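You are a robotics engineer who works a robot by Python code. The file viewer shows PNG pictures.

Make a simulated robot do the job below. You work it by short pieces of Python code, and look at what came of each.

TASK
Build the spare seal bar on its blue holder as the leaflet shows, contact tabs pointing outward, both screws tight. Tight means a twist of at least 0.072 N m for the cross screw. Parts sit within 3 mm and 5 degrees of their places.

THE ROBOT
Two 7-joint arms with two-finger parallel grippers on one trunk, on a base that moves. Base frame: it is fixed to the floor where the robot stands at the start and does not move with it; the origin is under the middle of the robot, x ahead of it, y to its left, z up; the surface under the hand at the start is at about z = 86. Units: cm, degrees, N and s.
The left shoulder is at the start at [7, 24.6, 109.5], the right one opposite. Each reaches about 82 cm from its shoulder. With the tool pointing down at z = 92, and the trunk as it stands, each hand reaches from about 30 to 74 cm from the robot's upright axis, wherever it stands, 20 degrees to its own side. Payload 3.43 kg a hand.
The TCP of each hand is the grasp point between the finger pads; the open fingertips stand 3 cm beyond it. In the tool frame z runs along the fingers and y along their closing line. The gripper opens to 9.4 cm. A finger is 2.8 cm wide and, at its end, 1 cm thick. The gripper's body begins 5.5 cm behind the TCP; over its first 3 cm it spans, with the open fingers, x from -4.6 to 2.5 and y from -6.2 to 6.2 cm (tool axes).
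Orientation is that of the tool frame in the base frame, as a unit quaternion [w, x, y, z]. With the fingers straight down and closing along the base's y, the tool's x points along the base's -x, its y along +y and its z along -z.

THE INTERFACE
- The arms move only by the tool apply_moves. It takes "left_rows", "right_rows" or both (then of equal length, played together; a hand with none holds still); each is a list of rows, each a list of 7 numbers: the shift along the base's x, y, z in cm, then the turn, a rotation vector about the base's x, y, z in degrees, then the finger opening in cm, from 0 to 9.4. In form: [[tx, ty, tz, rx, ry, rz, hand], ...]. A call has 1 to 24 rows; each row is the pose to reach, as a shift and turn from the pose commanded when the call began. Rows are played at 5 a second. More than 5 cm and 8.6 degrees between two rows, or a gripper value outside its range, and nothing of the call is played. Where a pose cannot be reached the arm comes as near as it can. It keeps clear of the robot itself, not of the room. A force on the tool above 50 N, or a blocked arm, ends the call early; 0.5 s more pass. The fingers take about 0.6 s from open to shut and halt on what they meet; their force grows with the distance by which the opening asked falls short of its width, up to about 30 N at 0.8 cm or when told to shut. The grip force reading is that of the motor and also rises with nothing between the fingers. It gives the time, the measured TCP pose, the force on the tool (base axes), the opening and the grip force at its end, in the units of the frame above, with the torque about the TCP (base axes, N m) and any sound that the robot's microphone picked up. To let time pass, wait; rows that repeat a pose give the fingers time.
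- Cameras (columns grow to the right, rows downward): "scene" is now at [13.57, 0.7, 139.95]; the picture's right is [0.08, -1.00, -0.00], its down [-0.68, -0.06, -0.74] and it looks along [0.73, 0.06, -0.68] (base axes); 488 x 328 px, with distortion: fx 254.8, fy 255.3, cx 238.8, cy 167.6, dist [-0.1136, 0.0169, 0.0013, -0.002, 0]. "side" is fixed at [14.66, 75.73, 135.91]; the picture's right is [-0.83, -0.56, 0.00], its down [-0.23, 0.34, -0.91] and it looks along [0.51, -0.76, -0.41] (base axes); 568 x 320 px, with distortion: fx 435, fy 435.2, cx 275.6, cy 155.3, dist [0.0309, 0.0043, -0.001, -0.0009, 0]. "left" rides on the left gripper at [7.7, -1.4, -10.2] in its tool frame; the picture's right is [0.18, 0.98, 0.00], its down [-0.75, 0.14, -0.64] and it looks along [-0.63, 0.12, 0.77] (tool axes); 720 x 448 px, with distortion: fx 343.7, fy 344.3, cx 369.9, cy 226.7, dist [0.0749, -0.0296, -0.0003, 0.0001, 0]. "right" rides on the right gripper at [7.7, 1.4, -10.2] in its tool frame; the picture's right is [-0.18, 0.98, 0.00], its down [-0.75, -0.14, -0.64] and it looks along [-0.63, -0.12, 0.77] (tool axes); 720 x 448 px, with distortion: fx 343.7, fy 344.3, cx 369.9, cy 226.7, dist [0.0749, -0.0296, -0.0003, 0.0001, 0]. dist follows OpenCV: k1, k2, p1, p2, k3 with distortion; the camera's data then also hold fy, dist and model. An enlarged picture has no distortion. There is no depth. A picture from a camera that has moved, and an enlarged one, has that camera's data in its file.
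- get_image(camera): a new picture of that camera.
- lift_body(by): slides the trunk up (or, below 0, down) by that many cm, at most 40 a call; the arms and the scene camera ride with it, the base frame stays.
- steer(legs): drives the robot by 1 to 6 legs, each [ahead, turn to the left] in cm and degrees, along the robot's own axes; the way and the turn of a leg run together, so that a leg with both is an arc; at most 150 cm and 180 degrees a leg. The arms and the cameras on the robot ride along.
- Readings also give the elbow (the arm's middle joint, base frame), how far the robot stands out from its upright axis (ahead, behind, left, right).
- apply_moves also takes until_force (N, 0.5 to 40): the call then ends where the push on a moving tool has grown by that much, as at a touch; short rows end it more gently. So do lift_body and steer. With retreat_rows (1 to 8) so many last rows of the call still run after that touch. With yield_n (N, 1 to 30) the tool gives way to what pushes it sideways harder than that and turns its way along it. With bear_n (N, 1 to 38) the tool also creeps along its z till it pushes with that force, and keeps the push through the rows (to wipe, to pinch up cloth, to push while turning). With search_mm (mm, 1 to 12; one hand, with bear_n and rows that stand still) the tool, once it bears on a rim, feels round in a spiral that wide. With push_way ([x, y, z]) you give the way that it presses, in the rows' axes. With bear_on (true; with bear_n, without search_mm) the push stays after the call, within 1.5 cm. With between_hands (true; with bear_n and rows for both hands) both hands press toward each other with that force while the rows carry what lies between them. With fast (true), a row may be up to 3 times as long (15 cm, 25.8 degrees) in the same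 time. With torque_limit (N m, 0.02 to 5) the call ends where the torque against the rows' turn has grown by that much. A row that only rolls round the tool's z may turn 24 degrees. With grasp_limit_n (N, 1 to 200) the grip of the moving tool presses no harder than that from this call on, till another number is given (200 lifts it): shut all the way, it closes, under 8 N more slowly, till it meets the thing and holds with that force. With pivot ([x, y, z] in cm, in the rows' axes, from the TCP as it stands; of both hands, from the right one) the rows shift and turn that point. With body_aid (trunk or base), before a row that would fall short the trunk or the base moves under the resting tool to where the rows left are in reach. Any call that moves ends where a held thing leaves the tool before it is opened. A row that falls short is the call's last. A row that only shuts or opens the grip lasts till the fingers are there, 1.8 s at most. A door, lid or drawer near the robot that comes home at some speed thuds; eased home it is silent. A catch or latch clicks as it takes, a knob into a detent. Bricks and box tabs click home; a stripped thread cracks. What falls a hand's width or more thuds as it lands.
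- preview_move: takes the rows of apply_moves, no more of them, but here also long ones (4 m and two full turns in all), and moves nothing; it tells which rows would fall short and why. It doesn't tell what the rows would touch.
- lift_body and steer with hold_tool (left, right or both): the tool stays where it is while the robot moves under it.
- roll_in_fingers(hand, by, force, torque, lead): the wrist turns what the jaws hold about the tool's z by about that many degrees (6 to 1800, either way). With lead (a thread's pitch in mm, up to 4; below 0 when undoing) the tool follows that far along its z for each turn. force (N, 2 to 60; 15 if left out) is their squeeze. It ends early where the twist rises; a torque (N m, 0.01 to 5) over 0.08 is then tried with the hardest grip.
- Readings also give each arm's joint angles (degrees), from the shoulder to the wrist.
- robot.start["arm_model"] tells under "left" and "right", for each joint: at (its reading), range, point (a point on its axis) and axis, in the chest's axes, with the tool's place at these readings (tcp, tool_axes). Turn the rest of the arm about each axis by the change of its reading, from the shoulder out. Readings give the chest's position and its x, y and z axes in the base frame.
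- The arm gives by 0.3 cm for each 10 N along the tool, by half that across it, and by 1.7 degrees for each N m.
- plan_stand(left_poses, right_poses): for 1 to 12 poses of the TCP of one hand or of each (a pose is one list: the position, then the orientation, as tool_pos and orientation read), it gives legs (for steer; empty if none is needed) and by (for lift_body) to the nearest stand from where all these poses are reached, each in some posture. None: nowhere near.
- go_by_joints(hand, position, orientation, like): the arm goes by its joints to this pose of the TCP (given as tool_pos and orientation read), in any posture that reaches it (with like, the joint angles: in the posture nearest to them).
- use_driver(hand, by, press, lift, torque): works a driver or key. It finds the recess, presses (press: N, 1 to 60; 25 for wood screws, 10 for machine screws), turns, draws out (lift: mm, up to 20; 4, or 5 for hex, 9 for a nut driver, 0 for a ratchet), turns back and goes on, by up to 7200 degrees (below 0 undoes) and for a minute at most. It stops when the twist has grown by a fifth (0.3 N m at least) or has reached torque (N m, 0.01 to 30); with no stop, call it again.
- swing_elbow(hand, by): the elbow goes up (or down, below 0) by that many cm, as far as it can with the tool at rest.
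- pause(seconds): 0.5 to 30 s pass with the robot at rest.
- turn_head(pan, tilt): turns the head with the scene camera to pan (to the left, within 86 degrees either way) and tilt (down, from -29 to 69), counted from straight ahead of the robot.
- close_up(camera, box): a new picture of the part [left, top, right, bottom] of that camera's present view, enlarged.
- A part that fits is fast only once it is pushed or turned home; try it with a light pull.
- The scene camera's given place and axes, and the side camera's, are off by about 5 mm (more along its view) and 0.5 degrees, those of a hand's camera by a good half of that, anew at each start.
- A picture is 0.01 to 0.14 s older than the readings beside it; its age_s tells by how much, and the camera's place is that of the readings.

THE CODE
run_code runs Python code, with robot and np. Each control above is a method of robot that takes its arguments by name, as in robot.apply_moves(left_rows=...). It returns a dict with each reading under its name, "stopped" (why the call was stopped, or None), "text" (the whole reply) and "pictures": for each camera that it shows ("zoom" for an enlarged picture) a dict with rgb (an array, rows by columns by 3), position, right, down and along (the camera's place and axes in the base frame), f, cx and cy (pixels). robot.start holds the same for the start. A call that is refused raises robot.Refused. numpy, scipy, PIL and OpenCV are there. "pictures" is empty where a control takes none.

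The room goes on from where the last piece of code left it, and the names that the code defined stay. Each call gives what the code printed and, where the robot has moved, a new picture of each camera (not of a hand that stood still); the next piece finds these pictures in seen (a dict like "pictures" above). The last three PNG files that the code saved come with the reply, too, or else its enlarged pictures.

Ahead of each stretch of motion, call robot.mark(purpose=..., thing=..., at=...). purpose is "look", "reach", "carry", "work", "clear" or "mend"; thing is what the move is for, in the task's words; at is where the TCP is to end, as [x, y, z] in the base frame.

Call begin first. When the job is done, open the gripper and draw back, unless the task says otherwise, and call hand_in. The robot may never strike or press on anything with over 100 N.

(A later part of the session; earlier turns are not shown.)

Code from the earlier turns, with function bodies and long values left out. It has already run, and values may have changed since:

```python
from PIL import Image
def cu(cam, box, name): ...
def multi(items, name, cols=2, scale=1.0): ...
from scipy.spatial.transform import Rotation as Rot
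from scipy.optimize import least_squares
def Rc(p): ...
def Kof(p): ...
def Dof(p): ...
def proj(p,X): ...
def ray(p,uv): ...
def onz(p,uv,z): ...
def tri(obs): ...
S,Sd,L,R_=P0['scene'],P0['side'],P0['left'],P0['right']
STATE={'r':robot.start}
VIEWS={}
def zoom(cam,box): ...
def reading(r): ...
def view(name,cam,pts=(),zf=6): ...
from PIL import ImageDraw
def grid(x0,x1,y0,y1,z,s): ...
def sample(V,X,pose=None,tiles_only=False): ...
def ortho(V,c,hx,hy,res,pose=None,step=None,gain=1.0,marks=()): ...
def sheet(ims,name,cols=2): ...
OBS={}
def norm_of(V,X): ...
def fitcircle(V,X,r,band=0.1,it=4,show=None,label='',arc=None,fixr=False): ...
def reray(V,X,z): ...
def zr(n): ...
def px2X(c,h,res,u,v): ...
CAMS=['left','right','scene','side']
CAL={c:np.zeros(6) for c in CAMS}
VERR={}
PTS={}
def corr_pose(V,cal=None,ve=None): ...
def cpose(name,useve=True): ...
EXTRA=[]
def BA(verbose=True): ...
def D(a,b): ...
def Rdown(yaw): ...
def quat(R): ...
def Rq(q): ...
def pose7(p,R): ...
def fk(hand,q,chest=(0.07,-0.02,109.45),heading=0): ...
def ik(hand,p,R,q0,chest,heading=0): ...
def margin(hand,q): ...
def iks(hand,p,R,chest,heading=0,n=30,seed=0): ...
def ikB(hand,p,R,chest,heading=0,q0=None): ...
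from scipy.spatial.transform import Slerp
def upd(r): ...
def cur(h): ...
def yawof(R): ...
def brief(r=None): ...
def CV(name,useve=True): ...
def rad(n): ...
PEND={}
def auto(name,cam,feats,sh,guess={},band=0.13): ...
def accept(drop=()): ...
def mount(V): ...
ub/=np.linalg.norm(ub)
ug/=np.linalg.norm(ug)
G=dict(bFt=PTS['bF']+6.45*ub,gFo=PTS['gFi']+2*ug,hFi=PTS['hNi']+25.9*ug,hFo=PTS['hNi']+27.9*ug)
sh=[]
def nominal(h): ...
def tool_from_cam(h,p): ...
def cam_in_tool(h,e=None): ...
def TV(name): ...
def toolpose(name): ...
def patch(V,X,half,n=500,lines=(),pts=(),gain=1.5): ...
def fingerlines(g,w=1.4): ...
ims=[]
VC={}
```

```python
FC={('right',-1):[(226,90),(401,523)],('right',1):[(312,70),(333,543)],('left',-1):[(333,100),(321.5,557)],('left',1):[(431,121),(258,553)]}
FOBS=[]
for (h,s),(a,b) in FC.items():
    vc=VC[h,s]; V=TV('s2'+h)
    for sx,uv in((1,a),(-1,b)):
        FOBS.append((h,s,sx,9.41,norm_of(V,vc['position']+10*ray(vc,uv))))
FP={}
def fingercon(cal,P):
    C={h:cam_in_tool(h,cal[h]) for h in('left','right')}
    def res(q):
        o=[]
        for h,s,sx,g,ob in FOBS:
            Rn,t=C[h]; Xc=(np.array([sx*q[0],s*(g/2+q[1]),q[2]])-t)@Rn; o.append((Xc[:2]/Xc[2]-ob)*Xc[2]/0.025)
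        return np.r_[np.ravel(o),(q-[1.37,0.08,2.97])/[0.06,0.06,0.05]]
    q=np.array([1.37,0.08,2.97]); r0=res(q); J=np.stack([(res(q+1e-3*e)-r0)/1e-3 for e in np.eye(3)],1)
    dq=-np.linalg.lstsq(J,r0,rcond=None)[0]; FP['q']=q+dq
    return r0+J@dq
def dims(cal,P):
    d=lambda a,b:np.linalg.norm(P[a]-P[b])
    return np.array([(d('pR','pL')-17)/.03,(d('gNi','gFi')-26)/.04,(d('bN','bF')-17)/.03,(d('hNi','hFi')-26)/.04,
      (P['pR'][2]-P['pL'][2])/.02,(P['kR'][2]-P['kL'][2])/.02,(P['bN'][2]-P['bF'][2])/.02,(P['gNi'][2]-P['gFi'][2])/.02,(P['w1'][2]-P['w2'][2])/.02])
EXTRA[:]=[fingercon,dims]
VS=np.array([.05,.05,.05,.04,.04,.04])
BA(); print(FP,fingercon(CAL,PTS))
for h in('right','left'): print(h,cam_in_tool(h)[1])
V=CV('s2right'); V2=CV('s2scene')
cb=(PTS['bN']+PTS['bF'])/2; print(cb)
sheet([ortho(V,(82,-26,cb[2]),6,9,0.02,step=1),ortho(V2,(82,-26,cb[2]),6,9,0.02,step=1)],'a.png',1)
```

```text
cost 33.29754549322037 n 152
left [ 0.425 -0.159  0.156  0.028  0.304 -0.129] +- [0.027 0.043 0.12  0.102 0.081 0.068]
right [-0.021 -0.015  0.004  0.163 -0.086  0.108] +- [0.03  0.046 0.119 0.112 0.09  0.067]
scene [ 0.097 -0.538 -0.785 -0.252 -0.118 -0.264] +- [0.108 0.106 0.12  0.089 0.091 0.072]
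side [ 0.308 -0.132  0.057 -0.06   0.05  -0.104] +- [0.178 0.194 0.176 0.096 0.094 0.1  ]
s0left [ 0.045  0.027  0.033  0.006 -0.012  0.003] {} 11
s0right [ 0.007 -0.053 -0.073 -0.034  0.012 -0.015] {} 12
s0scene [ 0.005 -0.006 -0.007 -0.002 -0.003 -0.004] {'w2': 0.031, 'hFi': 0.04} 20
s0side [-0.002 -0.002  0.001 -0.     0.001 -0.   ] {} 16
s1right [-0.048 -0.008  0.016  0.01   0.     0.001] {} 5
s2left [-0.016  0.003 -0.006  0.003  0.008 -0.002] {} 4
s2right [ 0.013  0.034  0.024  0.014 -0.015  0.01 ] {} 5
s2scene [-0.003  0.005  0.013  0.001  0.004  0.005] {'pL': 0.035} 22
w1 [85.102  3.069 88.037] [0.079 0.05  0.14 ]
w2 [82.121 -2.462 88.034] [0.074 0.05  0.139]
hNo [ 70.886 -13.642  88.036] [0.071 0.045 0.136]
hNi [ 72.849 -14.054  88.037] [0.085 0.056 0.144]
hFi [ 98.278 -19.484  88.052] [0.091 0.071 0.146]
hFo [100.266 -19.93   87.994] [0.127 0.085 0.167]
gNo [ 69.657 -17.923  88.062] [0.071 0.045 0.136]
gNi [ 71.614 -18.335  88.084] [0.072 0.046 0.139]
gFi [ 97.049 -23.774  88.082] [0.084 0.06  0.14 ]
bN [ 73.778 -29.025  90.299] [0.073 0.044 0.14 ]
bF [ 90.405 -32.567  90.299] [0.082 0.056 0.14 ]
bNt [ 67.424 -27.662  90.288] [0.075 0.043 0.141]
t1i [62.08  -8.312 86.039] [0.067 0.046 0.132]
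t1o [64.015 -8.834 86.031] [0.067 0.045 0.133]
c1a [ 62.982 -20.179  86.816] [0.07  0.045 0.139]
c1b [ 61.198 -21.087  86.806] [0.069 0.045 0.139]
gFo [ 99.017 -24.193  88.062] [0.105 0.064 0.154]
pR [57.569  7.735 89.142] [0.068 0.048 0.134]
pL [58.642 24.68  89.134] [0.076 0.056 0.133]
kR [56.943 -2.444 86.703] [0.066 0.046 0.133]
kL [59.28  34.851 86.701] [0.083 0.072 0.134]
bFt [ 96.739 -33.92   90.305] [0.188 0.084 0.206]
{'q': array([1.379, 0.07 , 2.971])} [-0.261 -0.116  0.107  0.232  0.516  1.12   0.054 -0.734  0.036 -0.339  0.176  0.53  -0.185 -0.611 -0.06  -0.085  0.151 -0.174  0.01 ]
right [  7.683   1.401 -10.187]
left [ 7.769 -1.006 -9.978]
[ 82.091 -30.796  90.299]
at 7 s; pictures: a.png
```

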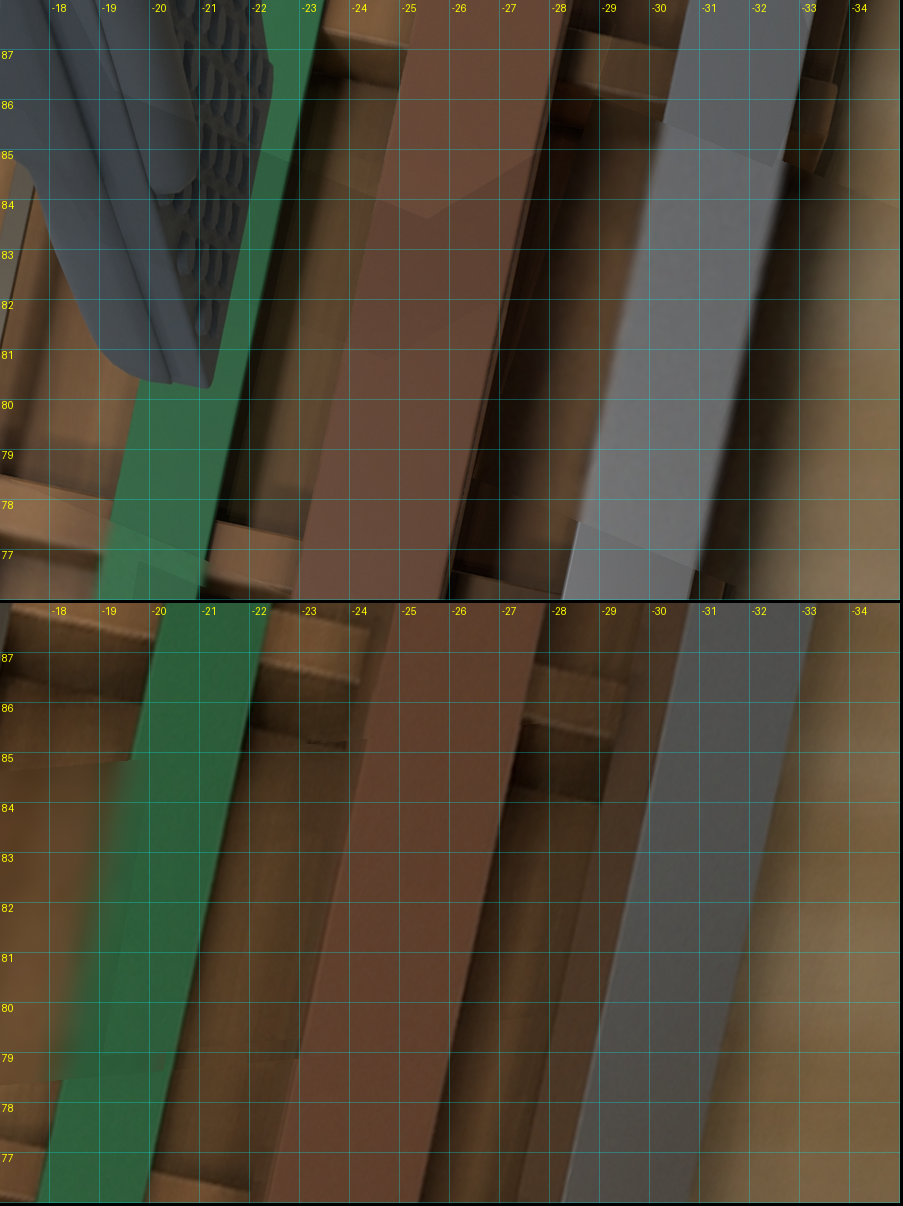

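```python
GAP={'left':9.4,'right':9.4}
def now(h):
    p=robot.get_image(camera=h)['pictures'][h]; return tool_from_cam(h,p)
def build(start,wps,vmax=4.5,wmax=8.0,smooth=2.0):
    """dense path (time in rows) through waypoints (pos,R,gap[,speed])"""
    P=[np.array(start[0],float)]; Rr=[start[1]]; G=[start[2]]; T=[0.]
    for w in wps:
        p=np.array(w[0],float); v=w[3] if len(w)>3 else vmax
        ang=np.degrees((w[1]*Rr[-1].inv()).magnitude())
        T.append(T[-1]+max(np.linalg.norm(p-P[-1])/v,ang/(wmax*min(1,v/2)),abs(w[2]-G[-1])/3.0,0.05)); P.append(p); Rr.append(w[1]); G.append(w[2])
    return np.array(T),np.array(P),Rot.concatenate(Rr),np.array(G)
def rows_of(path,n,smooth):
    T,P,Rr,G=path; sl=Slerp(T,Rr); k=T[-1]/(n-smooth); out=[]
    for i in range(1,n+1):
        ts=np.clip((i-np.linspace(0,smooth,9))*k,0,T[-1])
        p=np.array([np.interp(ts,T,P[:,j]).mean() for j in range(3)]); out.append((p,sl(ts).mean(),float(np.interp(ts,T,G).mean())))
    return out
def plan(left=None,right=None,vmax=4.5,wmax=8.0,smooth=1.5,nmin=1,starts={}):
    paths={}; st={}
    for h,w in(('left',left),('right',right)):
        if w: st[h]=starts.get(h) or now(h); paths[h]=build((*st[h],GAP[h]),w,vmax,wmax)
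    n=max(nmin,int(np.ceil(max(p[0][-1] for p in paths.values())+smooth)))
    return st,{h:rows_of(p,n,smooth) for h,p in paths.items()},n
def rel(base,rows): return [[*map(float,np.round(p-base[0],3)),*map(float,np.round(np.degrees((R*base[1].inv()).as_rotvec()),3)),float(np.clip(round(g,3),0,9.4))] for p,R,g in rows]
def go(left=None,right=None,preview=False,extra=0,quiet=False,pk={},**kw):
    st,rows,n=plan(left,right,**pk)
    for h in rows: rows[h]=rows[h]+[rows[h][-1]]*extra
    n+=extra
    if preview:
        idx=np.unique(np.linspace(0,n-1,min(n,24)).round().astype(int))
        r=robot.preview_move(**{h+'_rows':rel(st[h],[rows[h][i] for i in idx]) for h in rows}); print(n,'rows:',r['text']); return st,rows
    m=int(np.ceil(n/24)); cuts=np.linspace(0,n,m+1).round().astype(int); base=dict(st)
    for a,b in zip(cuts[:-1],cuts[1:]):
        r=upd(robot.apply_moves(**{h+'_rows':rel(base[h],rows[h][a:b]) for h in rows},**kw))
        for h in rows: base[h]=rows[h][b-1][:2]; GAP[h]=rows[h][b-1][2]
        if r['stopped']: break
    if not quiet: brief()
    for h in rows:
        p,R=tool_from_cam(h,r['pictures'][h]) if h in r['pictures'] else now(h)
        print('  ',h,n,'rows; at',p,'yaw %.2f'%yawof(R),'miss',p-rows[h][-1][0],np.degrees((R*rows[h][-1][1].inv()).as_rotvec()))
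    return r
def Rtilt(yaw,tilt): return Rdown(yaw)*Rot.from_euler('y',-tilt,degrees=True)
print(Rtilt(-88,25).as_matrix()[:,2])
ub=(PTS['bF']-PTS['bN']); ybar=np.degrees(np.arctan2(ub[1],ub[0])); cb=(PTS['bN']+PTS['bF'])/2; print(ybar,cb)
LPARK=(np.array([56,47,104.]),Rtilt(-88,25))
Lw=[((62,26,112),Rtilt(-40,12),9.4),(*LPARK,9.4)]
Rw=[((cb[0],cb[1],98),Rdown(ybar),3.9),((cb[0],cb[1],91.5),Rdown(ybar),3.9,2.0)]
st,rows=go(Lw,Rw,preview=True)
for p,R,g in rows['right']: print(p,round(g,2))
Rn,t=cam_in_tool('left'); Rw_=LPARK[1].as_matrix()@Rn
pc={**L,'position':LPARK[0]+LPARK[1].apply(t),'right':Rw_[:,0],'down':Rw_[:,1],'along':Rw_[:,2]}
print(pc['position'],proj(pc,np.array([[59.3,34.8,86.7],[59,31,91],[59,29,94],[58.6,24.7,89],[58,16,92],[57.3,3,91]])))
```

```text
[ 0.015 -0.422 -0.906]
-12.026726404003647 [ 82.091 -30.796  90.299]
15 rows: every row is in reach
[ 72.544 -28.817 109.279] 9.12
[ 73.833 -29.084 107.756] 8.42
[ 75.272 -29.382 106.057] 7.63
[ 76.71  -29.681 104.357] 6.84
[ 78.149 -29.979 102.657] 6.06
[ 79.588 -30.277 100.958] 5.27
[ 81.025 -30.575  99.259] 4.48
[ 81.946 -30.766  97.811] 3.98
[ 82.091 -30.796  96.742] 3.9
[ 82.091 -30.796  95.744] 3.9
[ 82.091 -30.796  94.745] 3.9
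[ 82.091 -30.796  93.747] 3.9
[ 82.091 -30.796  92.748] 3.9
[ 82.091 -30.796  91.854] 3.9
[ 82.091 -30.796  91.5  ] 3.9
[ 54.601  58.216 109.76 ] [[387.028 110.923]
 [371.495 173.089]
 [364.886 210.152]
 [357.872 187.992]
 [339.998 239.712]
 [326.589 262.666]]
at 7 s; pictures: scene, side
```

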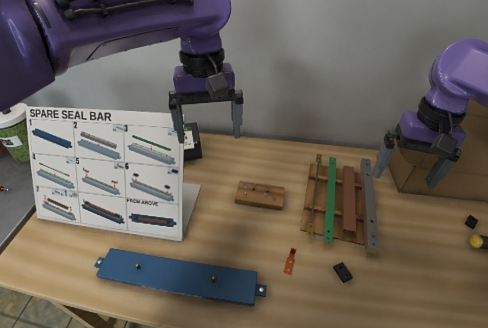

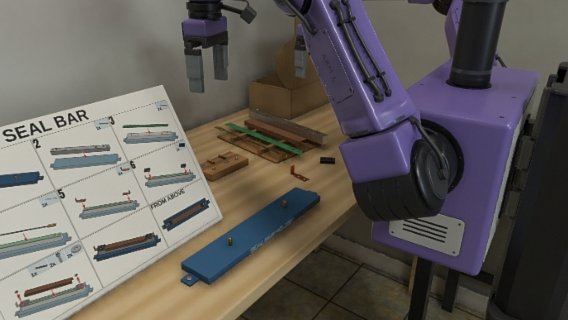

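```python
robot.mark(purpose='reach',thing='grey bar',at=[float(cb[0]),float(cb[1]),91.5])
Rw=[((cb[0],cb[1],98),Rdown(ybar),3.9),((cb[0],cb[1],94.8),Rdown(ybar),3.9,2.5)]
r=go(Lw,Rw)
```

```text
t 10.6 stopped None
  left [55.95, 47.16, 104.37] yaw -88.20 z [ 0.017 -0.422 -0.906] gap 9.4 grip 0.1 F [-0.6, -0.1, 0.1] T [-0.01, 0.01, 0.02] q [136.2, 105.4, 73.0, 106.5, -0.1, -154.2, -7.8]
  right [82.11, -30.68, 95.1] yaw -11.82 z [ 0.002 -0.004 -1.   ] gap 3.89 grip 0.1 F [0.2, -1.6, 1.3] T [0.05, 0.0, 0.01] q [125.1, 36.4, 40.1, 74.9, -29.2, -88.5, 58.9]
   ["left joints allow a turn about the tool's z of: [170.0, -200.0]", "right joints allow a turn about the tool's z of: [160.0, -250.0]"]
   left 15 rows; at [ 55.763  47.395 104.261] yaw -88.16 miss [-0.237  0.395  0.261] [-0.137 -0.206 -0.156]
   right 15 rows; at [ 82.115 -30.679  94.906] yaw -11.96 miss [0.024 0.117 0.106] [-0.225 -0.033  0.067]
at 11 s; pictures: scene, right, left, side
```

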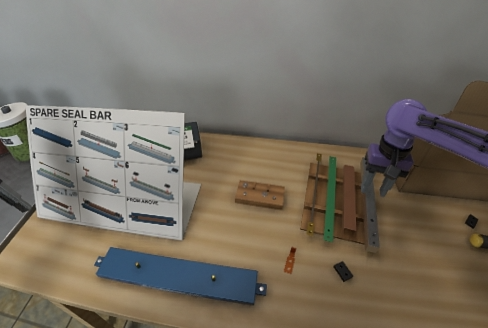

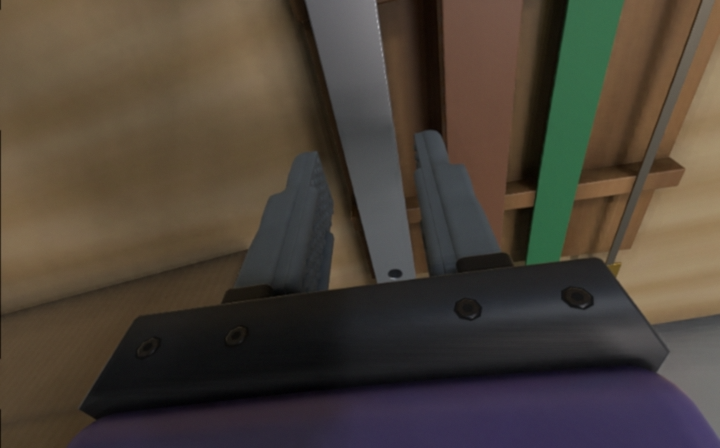

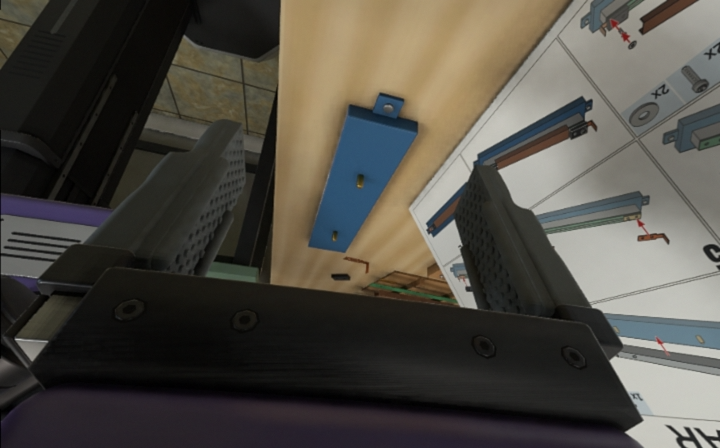

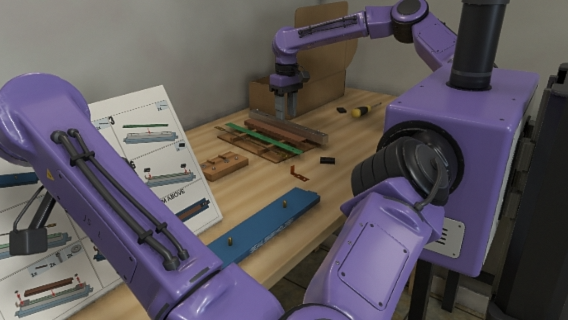

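```python
sh=[]
auto('s3right','right',['bF'],sh)
auto('s3left','left',['kL','pL','pR','t1i','t1o'],sh)
auto('s3scene','scene',['w1','w2','hNo','gNi','gFi','bNt','t1i','c1a','pR','pL','kR','kL'],sh)
sheet(sh,'a.png',9)
tp,tR=toolpose('s3right')
view('s3right','right',[tp+tR.apply([x,y,4.6]) for x in(5,2,-1,-4) for y in (-1.2,1.2)])
V=CV('s3right')
ims=[ortho(V,(82,-30.8,90.3),9,3,0.02,step=1,marks=[(*tp[:2],0),(*cb[:2],0)])]
for n in('pL','pR','kL'): ims.append(patch(CV('s3left'),PTS[n]-[0,0,0.5],1.5,450,pts=[PTS[n]])[0])
sheet(ims,'b.png',4)
print(STATE['r']['left_elbow'],STATE['r']['chest position'])
```

```text
s3right bF [ 90.431 -32.49   90.299] d [0.026 0.077] r 0.448 e 0.003
s3left kL [59.204 35.127 86.701] d [-0.077  0.276] r 0.473 e 0.007
s3left pL [58.546 24.914 89.134] d [-0.096  0.234] r 0.205 e 0.005
s3left pR [57.457  7.987 89.142] d [-0.112  0.253] r 0.198 e 0.012
s3left t1i [61.889 -8.148 86.039] d [-0.191  0.164] r 0.271 e 0.015
s3left t1o [63.81  -8.698 86.031] d [-0.205  0.136] r 0.269 e 0.011
s3scene w1 [85.104  3.045 88.037] d [ 0.002 -0.024] r 0.758 e 0.016
s3scene w2 [82.131 -2.486 88.034] d [ 0.01  -0.024] r 0.757 e 0.009
s3scene hNo [ 70.875 -13.646  88.036] d [-0.011 -0.004] r 0.308 e 0.007
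s3scene gNi [ 71.602 -18.35   88.084] d [-0.012 -0.015] r 0.300 e 0.004
s3scene gFi [ 97.028 -23.8    88.082] d [-0.021 -0.026] r 0.306 e 0.008
s3scene bNt [ 67.38  -27.667  90.288] d [-0.044 -0.005] r 0.275 e 0.006
s3scene t1i [62.081 -8.335 86.039] d [ 0.001 -0.023] r 0.305 e 0.007
s3scene c1a [ 62.97  -20.197  86.816] d [-0.012 -0.018] r 0.296 e 0.007
s3scene pR [57.57   7.724 89.142] d [ 0.001 -0.011] r 0.184 e 0.005
s3scene pL [58.652 24.634 89.134] d [ 0.01  -0.046] r 0.211 e 0.007
s3scene kR [56.912 -2.456 86.703] d [-0.031 -0.012] r 0.438 e 0.008
s3scene kL [59.282 34.828 86.701] d [ 0.002 -0.023] r 0.443 e 0.011
[26.45, 53.1, 105.01] [22.19, 0.15, 109.13]
at 11 s; pictures: a.png, b.png
```

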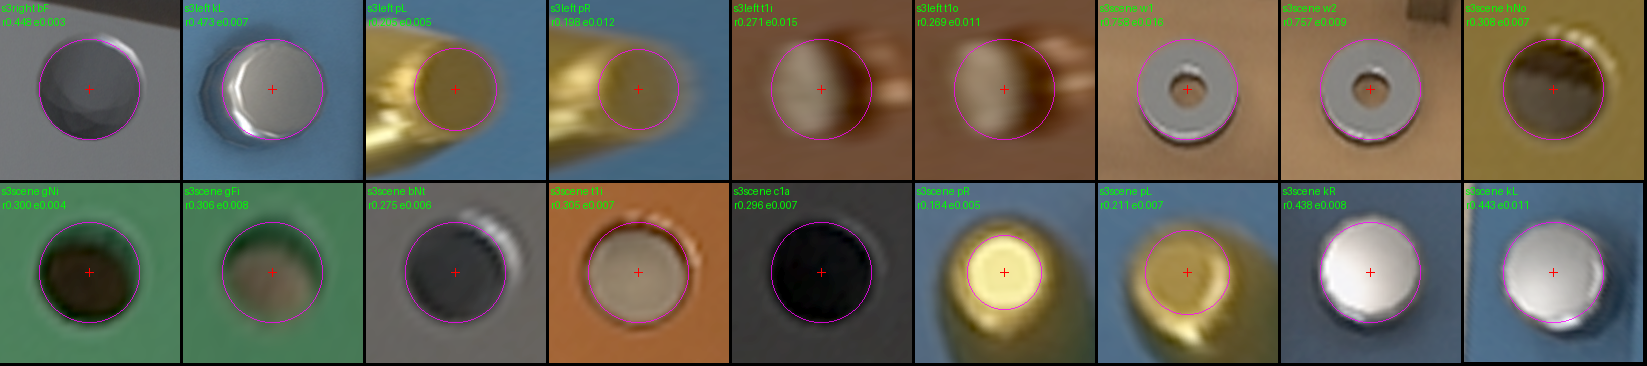

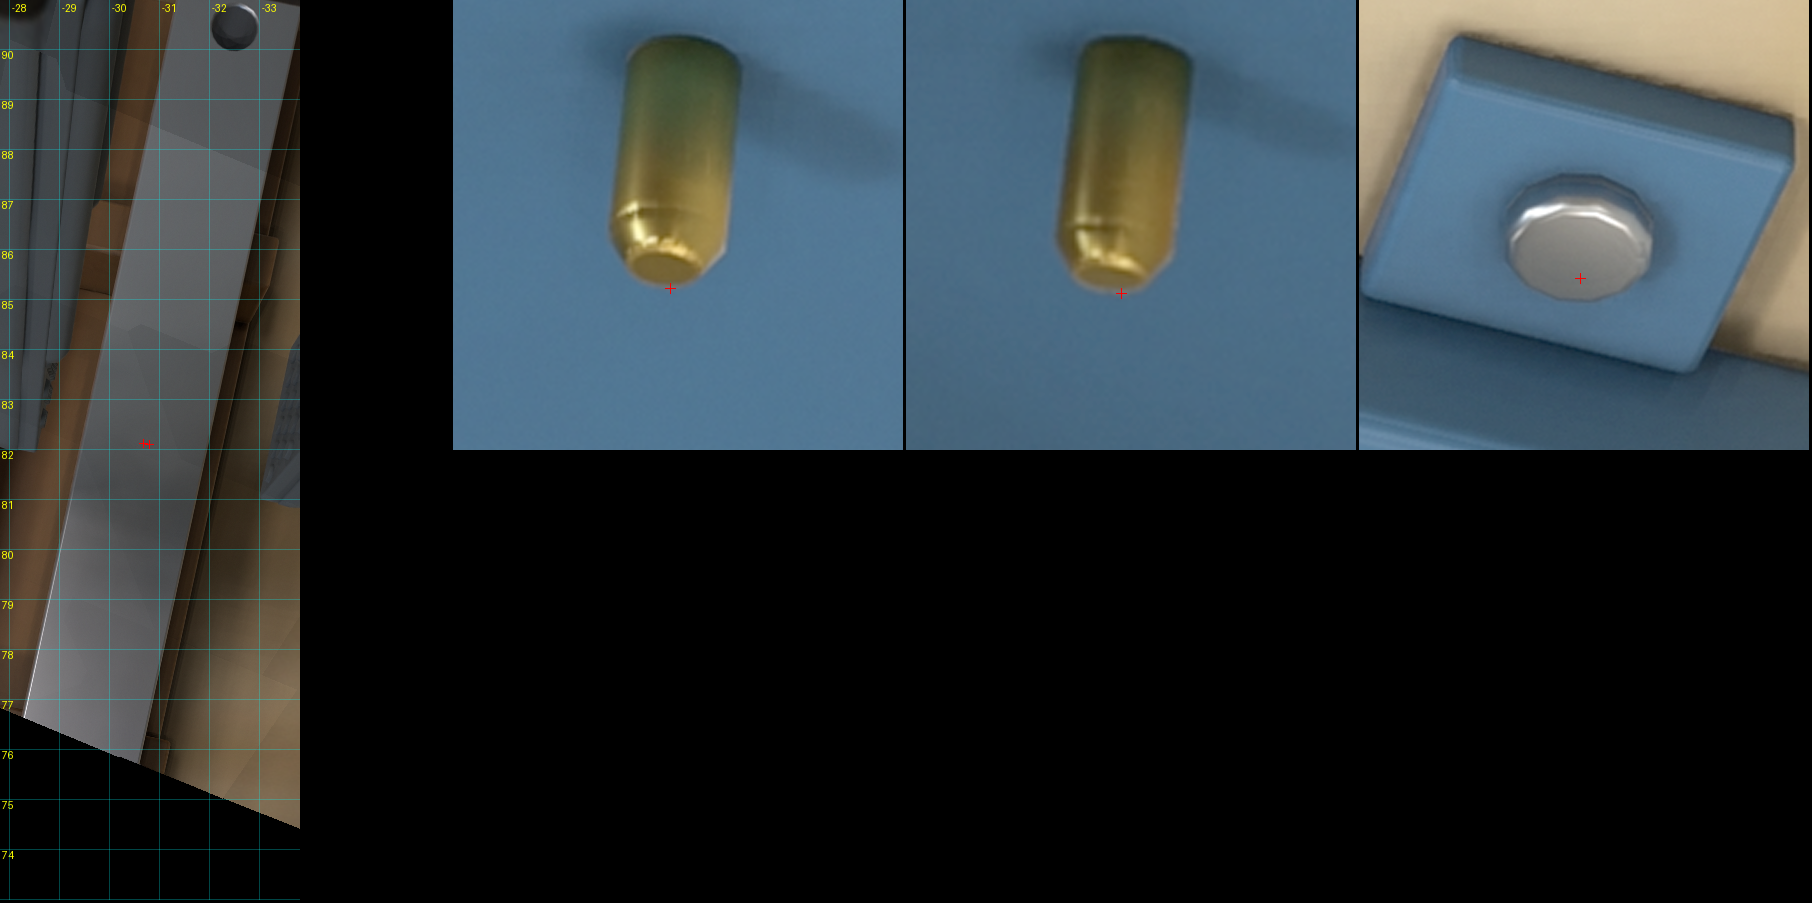

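```python
accept(drop=[('s3left','t1i'),('s3left','t1o')])
BA(verbose=False)
for c in CAMS: print(c,CAL[c])
for n in ['pR','pL','bN','bF','t1i','gNi','w1']: print(n,PTS[n])
print({k:v for k,v in VERR.items() if k.startswith('s3')})
ub=(PTS['bF']-PTS['bN']); ybar=np.degrees(np.arctan2(ub[1],ub[0])); cb=(PTS['bN']+PTS['bF'])/2
tp,tR=toolpose('s3right'); print(tp,cb,ybar)
zg=cb[2]-1.8+3
r=go(right=[((cb[0],cb[1],zg),Rdown(ybar),3.9,2.0)],pk=dict(starts={'right':(tp,tR)}))
def grip(h,g,n=1,**kw):
    r=upd(robot.apply_moves(**{h+'_rows':[[0,0,0,0,0,0,g]]*n},**kw)); GAP[h]=g; brief(); return r
r=grip('right',0)
print(now('right')[0],yawof(now('right')[1]))
```

```text
left [ 0.402 -0.18   0.241  0.011  0.387 -0.126]
right [-0.041 -0.024  0.102  0.206 -0.014  0.099]
scene [ 0.115 -0.533 -0.746 -0.282 -0.188 -0.271]
side [ 0.307 -0.103 -0.059 -0.101  0.019 -0.127]
pR [57.583  7.782 89.055]
pL [58.649 24.739 89.045]
bN [ 73.835 -28.997  90.175]
bF [ 90.469 -32.521  90.176]
t1i [62.114 -8.272 85.926]
gNi [ 71.669 -18.299  87.956]
w1 [85.155  3.136 87.921]
{'s3left': array([ 0.03 , -0.024,  0.011, -0.003, -0.008,  0.015]), 's3right': array([-0.018, -0.014, -0.014, -0.002,  0.005, -0.003]), 's3scene': array([ 0.006,  0.01 ,  0.004,  0.003, -0.001,  0.012])}
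[ 82.096 -30.694  94.891] [ 82.152 -30.759  90.176] -11.960952683484056
t 11.8 stopped None
  left [55.96, 47.19, 104.35] yaw -88.23 z [ 0.015 -0.422 -0.906] gap 9.4 grip 0.1 F [-0.5, 0.1, 0.0] T [0.02, 0.0, 0.01] q [136.2, 105.3, 73.0, 106.4, -0.1, -154.3, -7.8]
  right [81.97, -30.8, 91.32] yaw -11.82 z [ 0.     0.004 -1.   ] gap 3.89 grip 0.1 F [0.1, -0.8, 0.8] T [-0.03, 0.0, -0.03] q [121.9, 36.5, 39.1, 75.6, -31.8, -83.0, 57.0]
   ["right joints allow a turn about the tool's z of: [160.0, -250.0]"]
   right 4 rows; at [ 81.855 -30.645  91.399] yaw -11.90 miss [-0.297  0.114  0.023] [ 0.258 -0.014  0.059]
t 12.4 stopped None
  left [55.95, 47.18, 104.36] yaw -88.23 z [ 0.015 -0.422 -0.906] gap 9.4 grip 0.0 F [-0.2, 1.4, -0.1] T [0.0, 0.02, 0.02] q [136.2, 105.3, 73.0, 106.4, -0.1, -154.3, -7.8]
  right [81.96, -30.81, 91.31] yaw -11.93 z [ 0.     0.002 -1.   ] gap 2.49 grip 30.0 F [0.2, -0.3, 0.2] T [-0.08, -0.01, -0.03] q [121.9, 36.4, 39.1, 75.5, -31.8, -83.0, 57.1]
   ["right joints allow a turn about the tool's z of: [160.0, -250.0]"]
[ 81.967 -30.709  91.301] -11.888308104848779
at 12 s; pictures: scene, right, side
```

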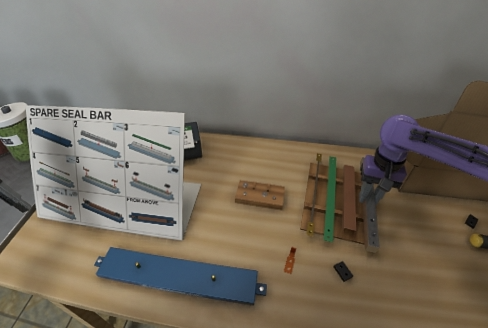

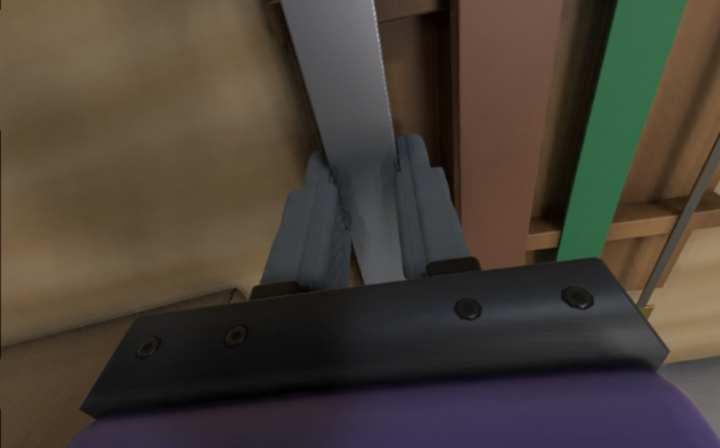

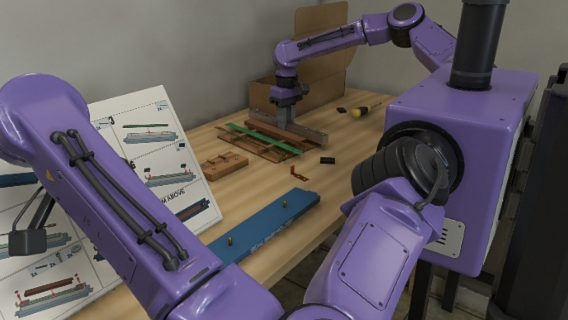

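```python
tp,tR=now('right')
HB={n:tR.inv().apply(PTS[n]-tp) for n in('bN','bF','bNt','bFt')}; print(HB)
ch=(PTS['pR']+PTS['pL'])/2; uh=PTS['pL']-PTS['pR']; uh[2]=0; uh/=np.linalg.norm(uh); yh=np.degrees(np.arctan2(uh[1],uh[0])); print(ch,yh)
off=(HB['bN']+HB['bF'])/2; off[1]=0
Rh=Rdown(yh); tgt=ch-Rh.apply(off); tgt[2]=93.7; print(tgt)
Rw=[(tp+[0,0,4.5],tR,0,3.0),((63,-5,98),Rdown(76),0),((tgt[0],tgt[1],97),Rh,0,4.0),(tgt,Rh,0,2.0)]
st,rows=go(right=Rw,preview=True)
robot.mark(purpose='carry',thing='grey bar',at=[float(tgt[0]),float(tgt[1]),91.2])
r=go(right=Rw)
```

```text
{'bN': array([ 8.308, -0.005,  1.139]), 'bF': array([-8.695, -0.027,  1.111]), 'bNt': array([14.811,  0.013,  1.16 ]), 'bFt': array([-15.189,  -0.042,   1.11 ])}
[58.116 16.26  89.05 ] 86.4016729698441
[58.104 16.067 93.7  ]
22 rows: every row is in reach
t 17.4 stopped None
  left [56.04, 47.19, 104.28] yaw -88.23 z [ 0.015 -0.422 -0.906] gap 9.4 grip 0.0 F [-1.0, 0.6, 0.5] T [-0.01, 0.01, -0.01] q [136.5, 105.6, 72.5, 106.6, -0.7, -153.9, -8.2]
  right [58.26, 16.11, 93.7] yaw 86.19 z [-0.003  0.003 -1.   ] gap 2.49 grip 30.0 F [1.0, -0.1, -4.4] T [0.03, -0.01, 0.02] q [119.3, -11.5, 71.9, 85.8, -33.4, -83.8, 24.8]
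   ["right joints allow a turn about the tool's z of: [60.0, -240.0]"]
   right 22 rows; at [58.2   15.947 93.926] yaw 86.19 miss [ 0.096 -0.12   0.226] [ 0.218  0.097 -0.213]
at 17 s; pictures: scene, right, side
```

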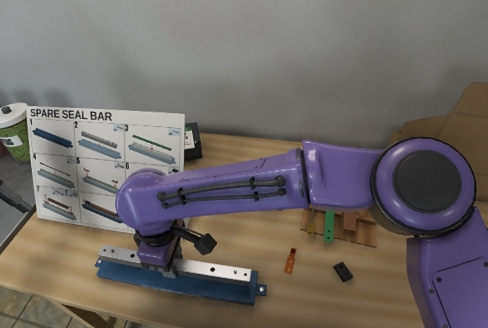

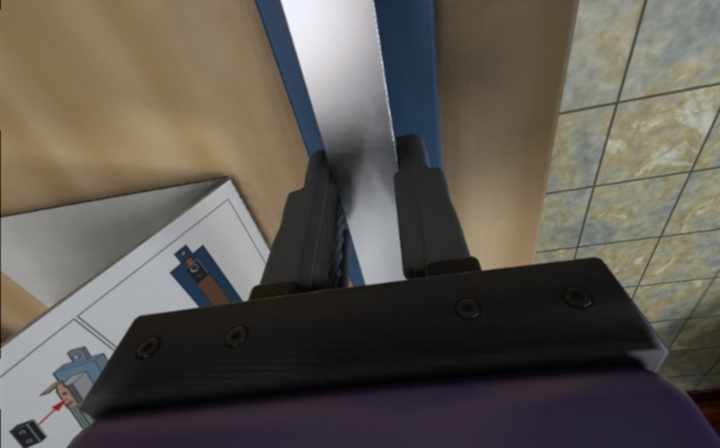

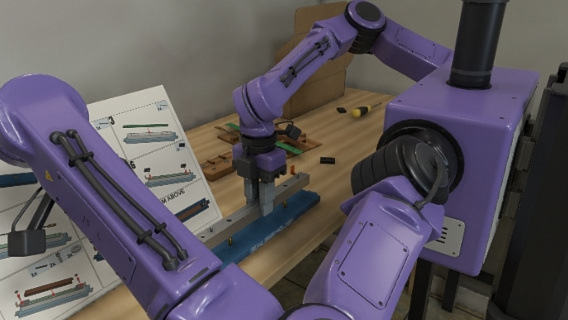

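```python
def locate(name):
    V=VIEWS[name]; ob=[(PTS[n],o) for (v,n),o in OBS.items() if v==name and n in PTS]
    X=np.array([a for a,b in ob]); O=np.array([b for a,b in ob])
    def f(ve):
        Rn,t=corr_pose(V,ve=ve); Xc=(X-t)@Rn; e=(Xc[:,:2]/Xc[:,2:]-O)*Xc[:,2:]/0.02
        return np.r_[e.ravel(),ve/VS]
    s=least_squares(f,np.zeros(6),loss='soft_l1',f_scale=2); VERR[name]=s.x; print('locate',name,s.x,'res',np.abs(s.fun[:-6]).max()*0.02)
def rigid(model,obs,p0,R0,pri=(.3,.3,.3,1,1,1)):
    """model: name->xyz in the part's frame; obs: {(view,name):norm}"""
    def pose(q): return p0+q[:3],Rot.from_rotvec(np.radians(q[3:]))*R0
    def f(q):
        p,R=pose(q); o=[]
        for (v,n),ob in obs.items():
            Rn,t=corr_pose(VIEWS[v],ve=VERR.get(v)); Xc=(p+R.apply(model[n])-t)@Rn; o.append((Xc[:2]/Xc[2]-ob)*Xc[2]/0.02)
        return np.r_[np.ravel(o),q/np.array(pri)]
    s=least_squares(f,np.zeros(6),loss='soft_l1',f_scale=2); C=np.linalg.inv(s.jac.T@s.jac)
    print('rigid d',s.x,'+-',np.sqrt(np.diag(C)),'res',s.fun[:-6]*0.02)
    return pose(s.x)
def take(drop=()):
    o={k:v for k,v in PEND.items() if k not in drop and k[1] not in drop}; PEND.clear(); return o
sh=[]
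auto('s4scene','scene',['t1i','t1o','c1a','c1b','kR','hNo','gNo'],sh); accept(); locate('s4scene')
auto('s4left','left',['kL'],sh); accept(); locate('s4left')
tp,tR=now('right')
MB={'bN':(8.5,0,0),'bF':(-8.5,0,0),'bNt':(15,0,0),'bFt':(-15,0,0)}
pb=tp+tR.apply([-0.193,0,1.125])
Gs={n:pb+tR.apply(x) for n,x in MB.items()}
auto('s4scene','scene',list(MB),sh,Gs)
auto('s4left','left',['bF','bFt'],sh,Gs)
sheet(sh,'a.png',8)
```

```text
s4scene t1i [62.129 -8.288 85.926] d [ 0.015 -0.015] r 0.308 e 0.005
s4scene t1o [64.063 -8.809 85.916] d [ 0.012 -0.017] r 0.307 e 0.007
s4scene c1a [ 62.999 -20.169  86.699] d [-0.026 -0.018] r 0.294 e 0.007
s4scene c1b [ 61.228 -21.073  86.687] d [-0.011 -0.012] r 0.295 e 0.004
s4scene kR [57.001 -2.412 86.593] d [ 0.036 -0.01 ] r 0.420 e 0.010
s4scene hNo [ 70.944 -13.611  87.917] d [ 0.011 -0.011] r 0.311 e 0.005
s4scene gNo [ 69.718 -17.905  87.939] d [ 0.012 -0.018] r 0.310 e 0.004
locate s4scene [-0.006  0.005 -0.008 -0.008  0.004  0.032] res 0.0282600414145016
s4left kL [59.33  34.658 86.589] d [ 0.039 -0.292] r 0.490 e 0.011
locate s4left [-0.005  0.11  -0.118  0.045  0.006  0.003] res 0.017351893094267937
s4scene bN [57.53   7.704 92.77 ] d [-0.115  0.041] r 0.475 e 0.005
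s4scene bF [58.615 24.64  92.833] d [-0.161  0.014] r 0.453 e 0.007
s4scene bNt [57.116  1.228 92.746] d [-0.098  0.05 ] r 0.293 e 0.006
s4scene bFt [59.028 31.112 92.857] d [-0.18   0.001] r 0.272 e 0.007
s4left bF [58.695 24.817 92.833] d [-0.081  0.191] r 0.457 e 0.006
s4left bFt [59.112 31.29  92.857] d [-0.096  0.179] r 0.281 e 0.005
at 17 s; pictures: a.png
```

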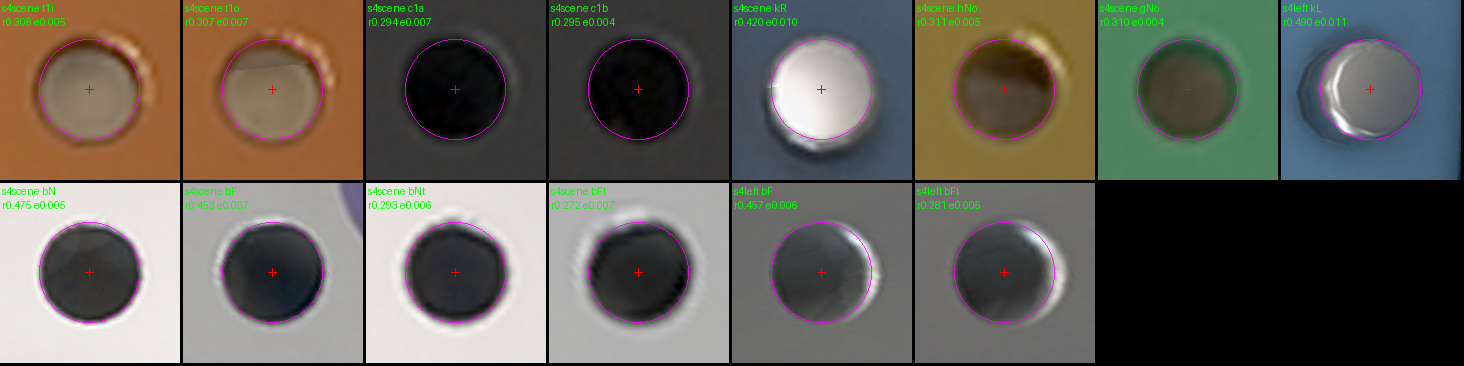

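```python
ob=take()
for n in('s3left','s4left'): print(n,VIEWS[n]['full']['position'],VIEWS[n]['full']['along'],VIEWS[n]['full']['right'],OBS[n,'kL']*1000,VIEWS[n]['rd']['left_tool_pos'])
pb2,Rb2=rigid(MB,ob,pb,tR)
for n,m in(('bN','pR'),('bF','pL')): print(n,pb2+Rb2.apply(MB[n]),pb2+Rb2.apply(np.array(MB[n])+[0,0,2.5])-PTS[m])
print(yawof(Rb2),yh,Rb2.as_matrix()[:,2])
view('s4left','left',[PTS['pL'],(59.2,32,91.5)])
view('s4side','side',[PTS['pR'],PTS['pL'],(57,1,91)])
sheet([patch(CV('s4left'),(59,31,90),4,600)[0],patch(CV('s4side'),PTS['pR'],4,600)[0],patch(CV('s4side'),PTS['pL'],4,600)[0]],'a.png',3)
```

```text
s3left [ 53.96  58.62 110.23] [ 0.147 -0.893 -0.426] [ 0.978  0.197 -0.074] [  53.208 -339.584] [55.95, 47.16, 104.37]
s4left [ 54.03  58.59 110.29] [ 0.147 -0.894 -0.424] [ 0.977  0.197 -0.076] [  52.129 -336.199] [56.04, 47.19, 104.28]
rigid d [-0.084  0.058 -0.084  0.019 -0.002  0.089] +- [0.023 0.011 0.046 0.221 0.998 0.099] res [-0.002 -0.006  0.006 -0.024 -0.005  0.002  0.009 -0.033 -0.031 -0.018 -0.031 -0.01 ]
bN [57.575  7.72  92.683] [-0.012 -0.051  1.128]
bF [58.679 24.684 92.751] [ 0.025 -0.044  1.206]
86.27797199709153 86.4016729698441 [-0.002  0.004 -1.   ]
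at 17 s; pictures: a.png
```

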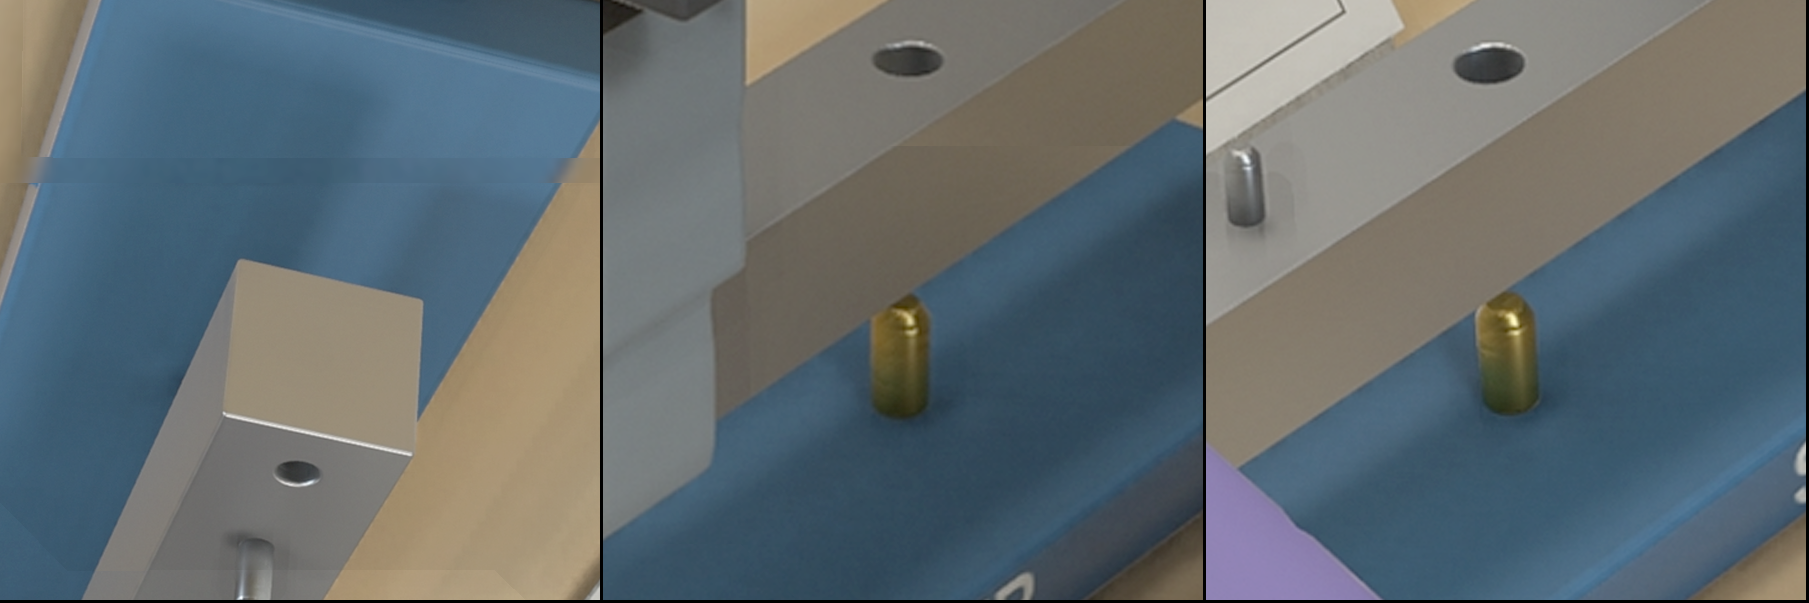

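```python
def lower(h,dzs,dxy=(0,0),rv=(0,0,0),force=6,g=None,**kw):
    g=GAP[h] if g is None else g
    rows=[[float(dxy[0]),float(dxy[1]),float(-d),*map(float,rv),float(g)] for d in dzs]
    r=upd(robot.apply_moves(**{h+'_rows':rows},until_force=force,**kw)); GAP[h]=g; brief()
    p,R=now(h); print('   cam-based',p,'yaw %.2f'%yawof(R),R.as_matrix()[:,2]); return r
r=lower('right',[0.45,0.9,1.25,1.6,2.0,2.35,2.6,2.8,2.95,3.1],dxy=(0,0.05),rv=(0,0,0.1),force=8)
```

```text
t 20.3 stopped stopped in row 10 (right hand): the force on the tool changed by as much as was asked; the commanded pose now lies on the row's line, as far along as the tool got
  left [56.03, 47.18, 104.28] yaw -88.23 z [ 0.015 -0.422 -0.906] gap 9.4 grip 0.1 F [0.0, 0.1, -0.2] T [0.03, 0.0, 0.02] q [136.5, 105.6, 72.5, 106.6, -0.7, -153.9, -8.2]
  right [58.26, 16.02, 90.96] yaw 86.11 z [-0.003  0.    -1.   ] gap 2.49 grip 29.8 F [-0.3, 1.0, -5.2] T [0.0, 0.03, -0.03] q [117.4, -12.9, 69.2, 86.0, -36.2, -80.0, 24.1]
   ["right joints allow a turn about the tool's z of: [50.0, -240.0]", "stopped in row 10 (right hand): the force on the tool changed by as much as was asked; the commanded pose now lies on the row's line, as far along as the tool got"]
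   cam-based [58.247 15.941 90.94 ] yaw 86.16 [-0.001  0.    -1.   ]
at 20 s; pictures: scene, right, side
```

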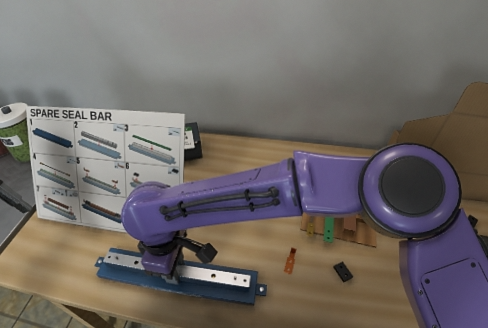

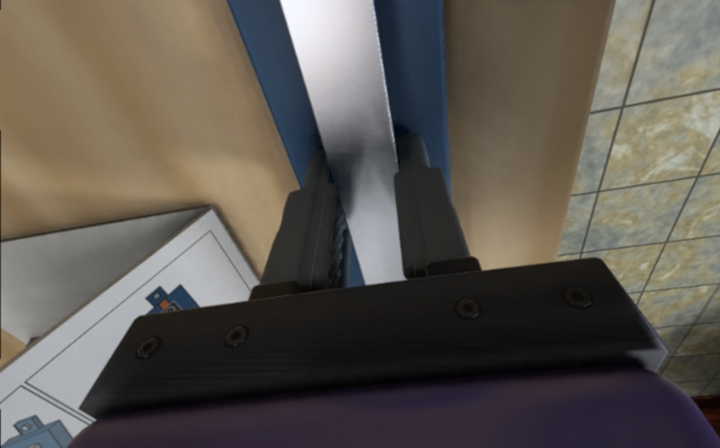

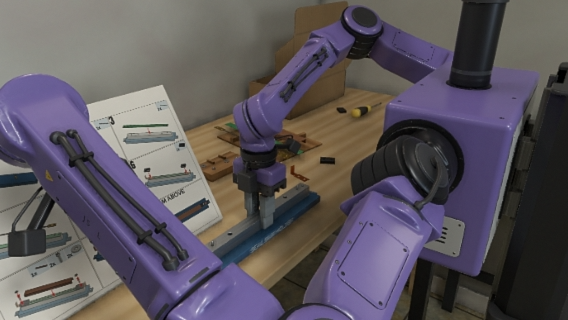

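```python
view('s5left','left',[(59.2,32,88),(59.2,32,90),PTS['kL']])
view('s5side','side',[(57,7,88),(57,1,88),(58,22,88)])
sheet([patch(CV('s5left'),(59,32,88.5),3,600)[0],patch(CV('s5side'),(57,3,88.5),4,600)[0],patch(CV('s5side'),(58,22,88.5),4,600)[0]],'a.png',3)
```

```text
at 20 s; pictures: a.png
```

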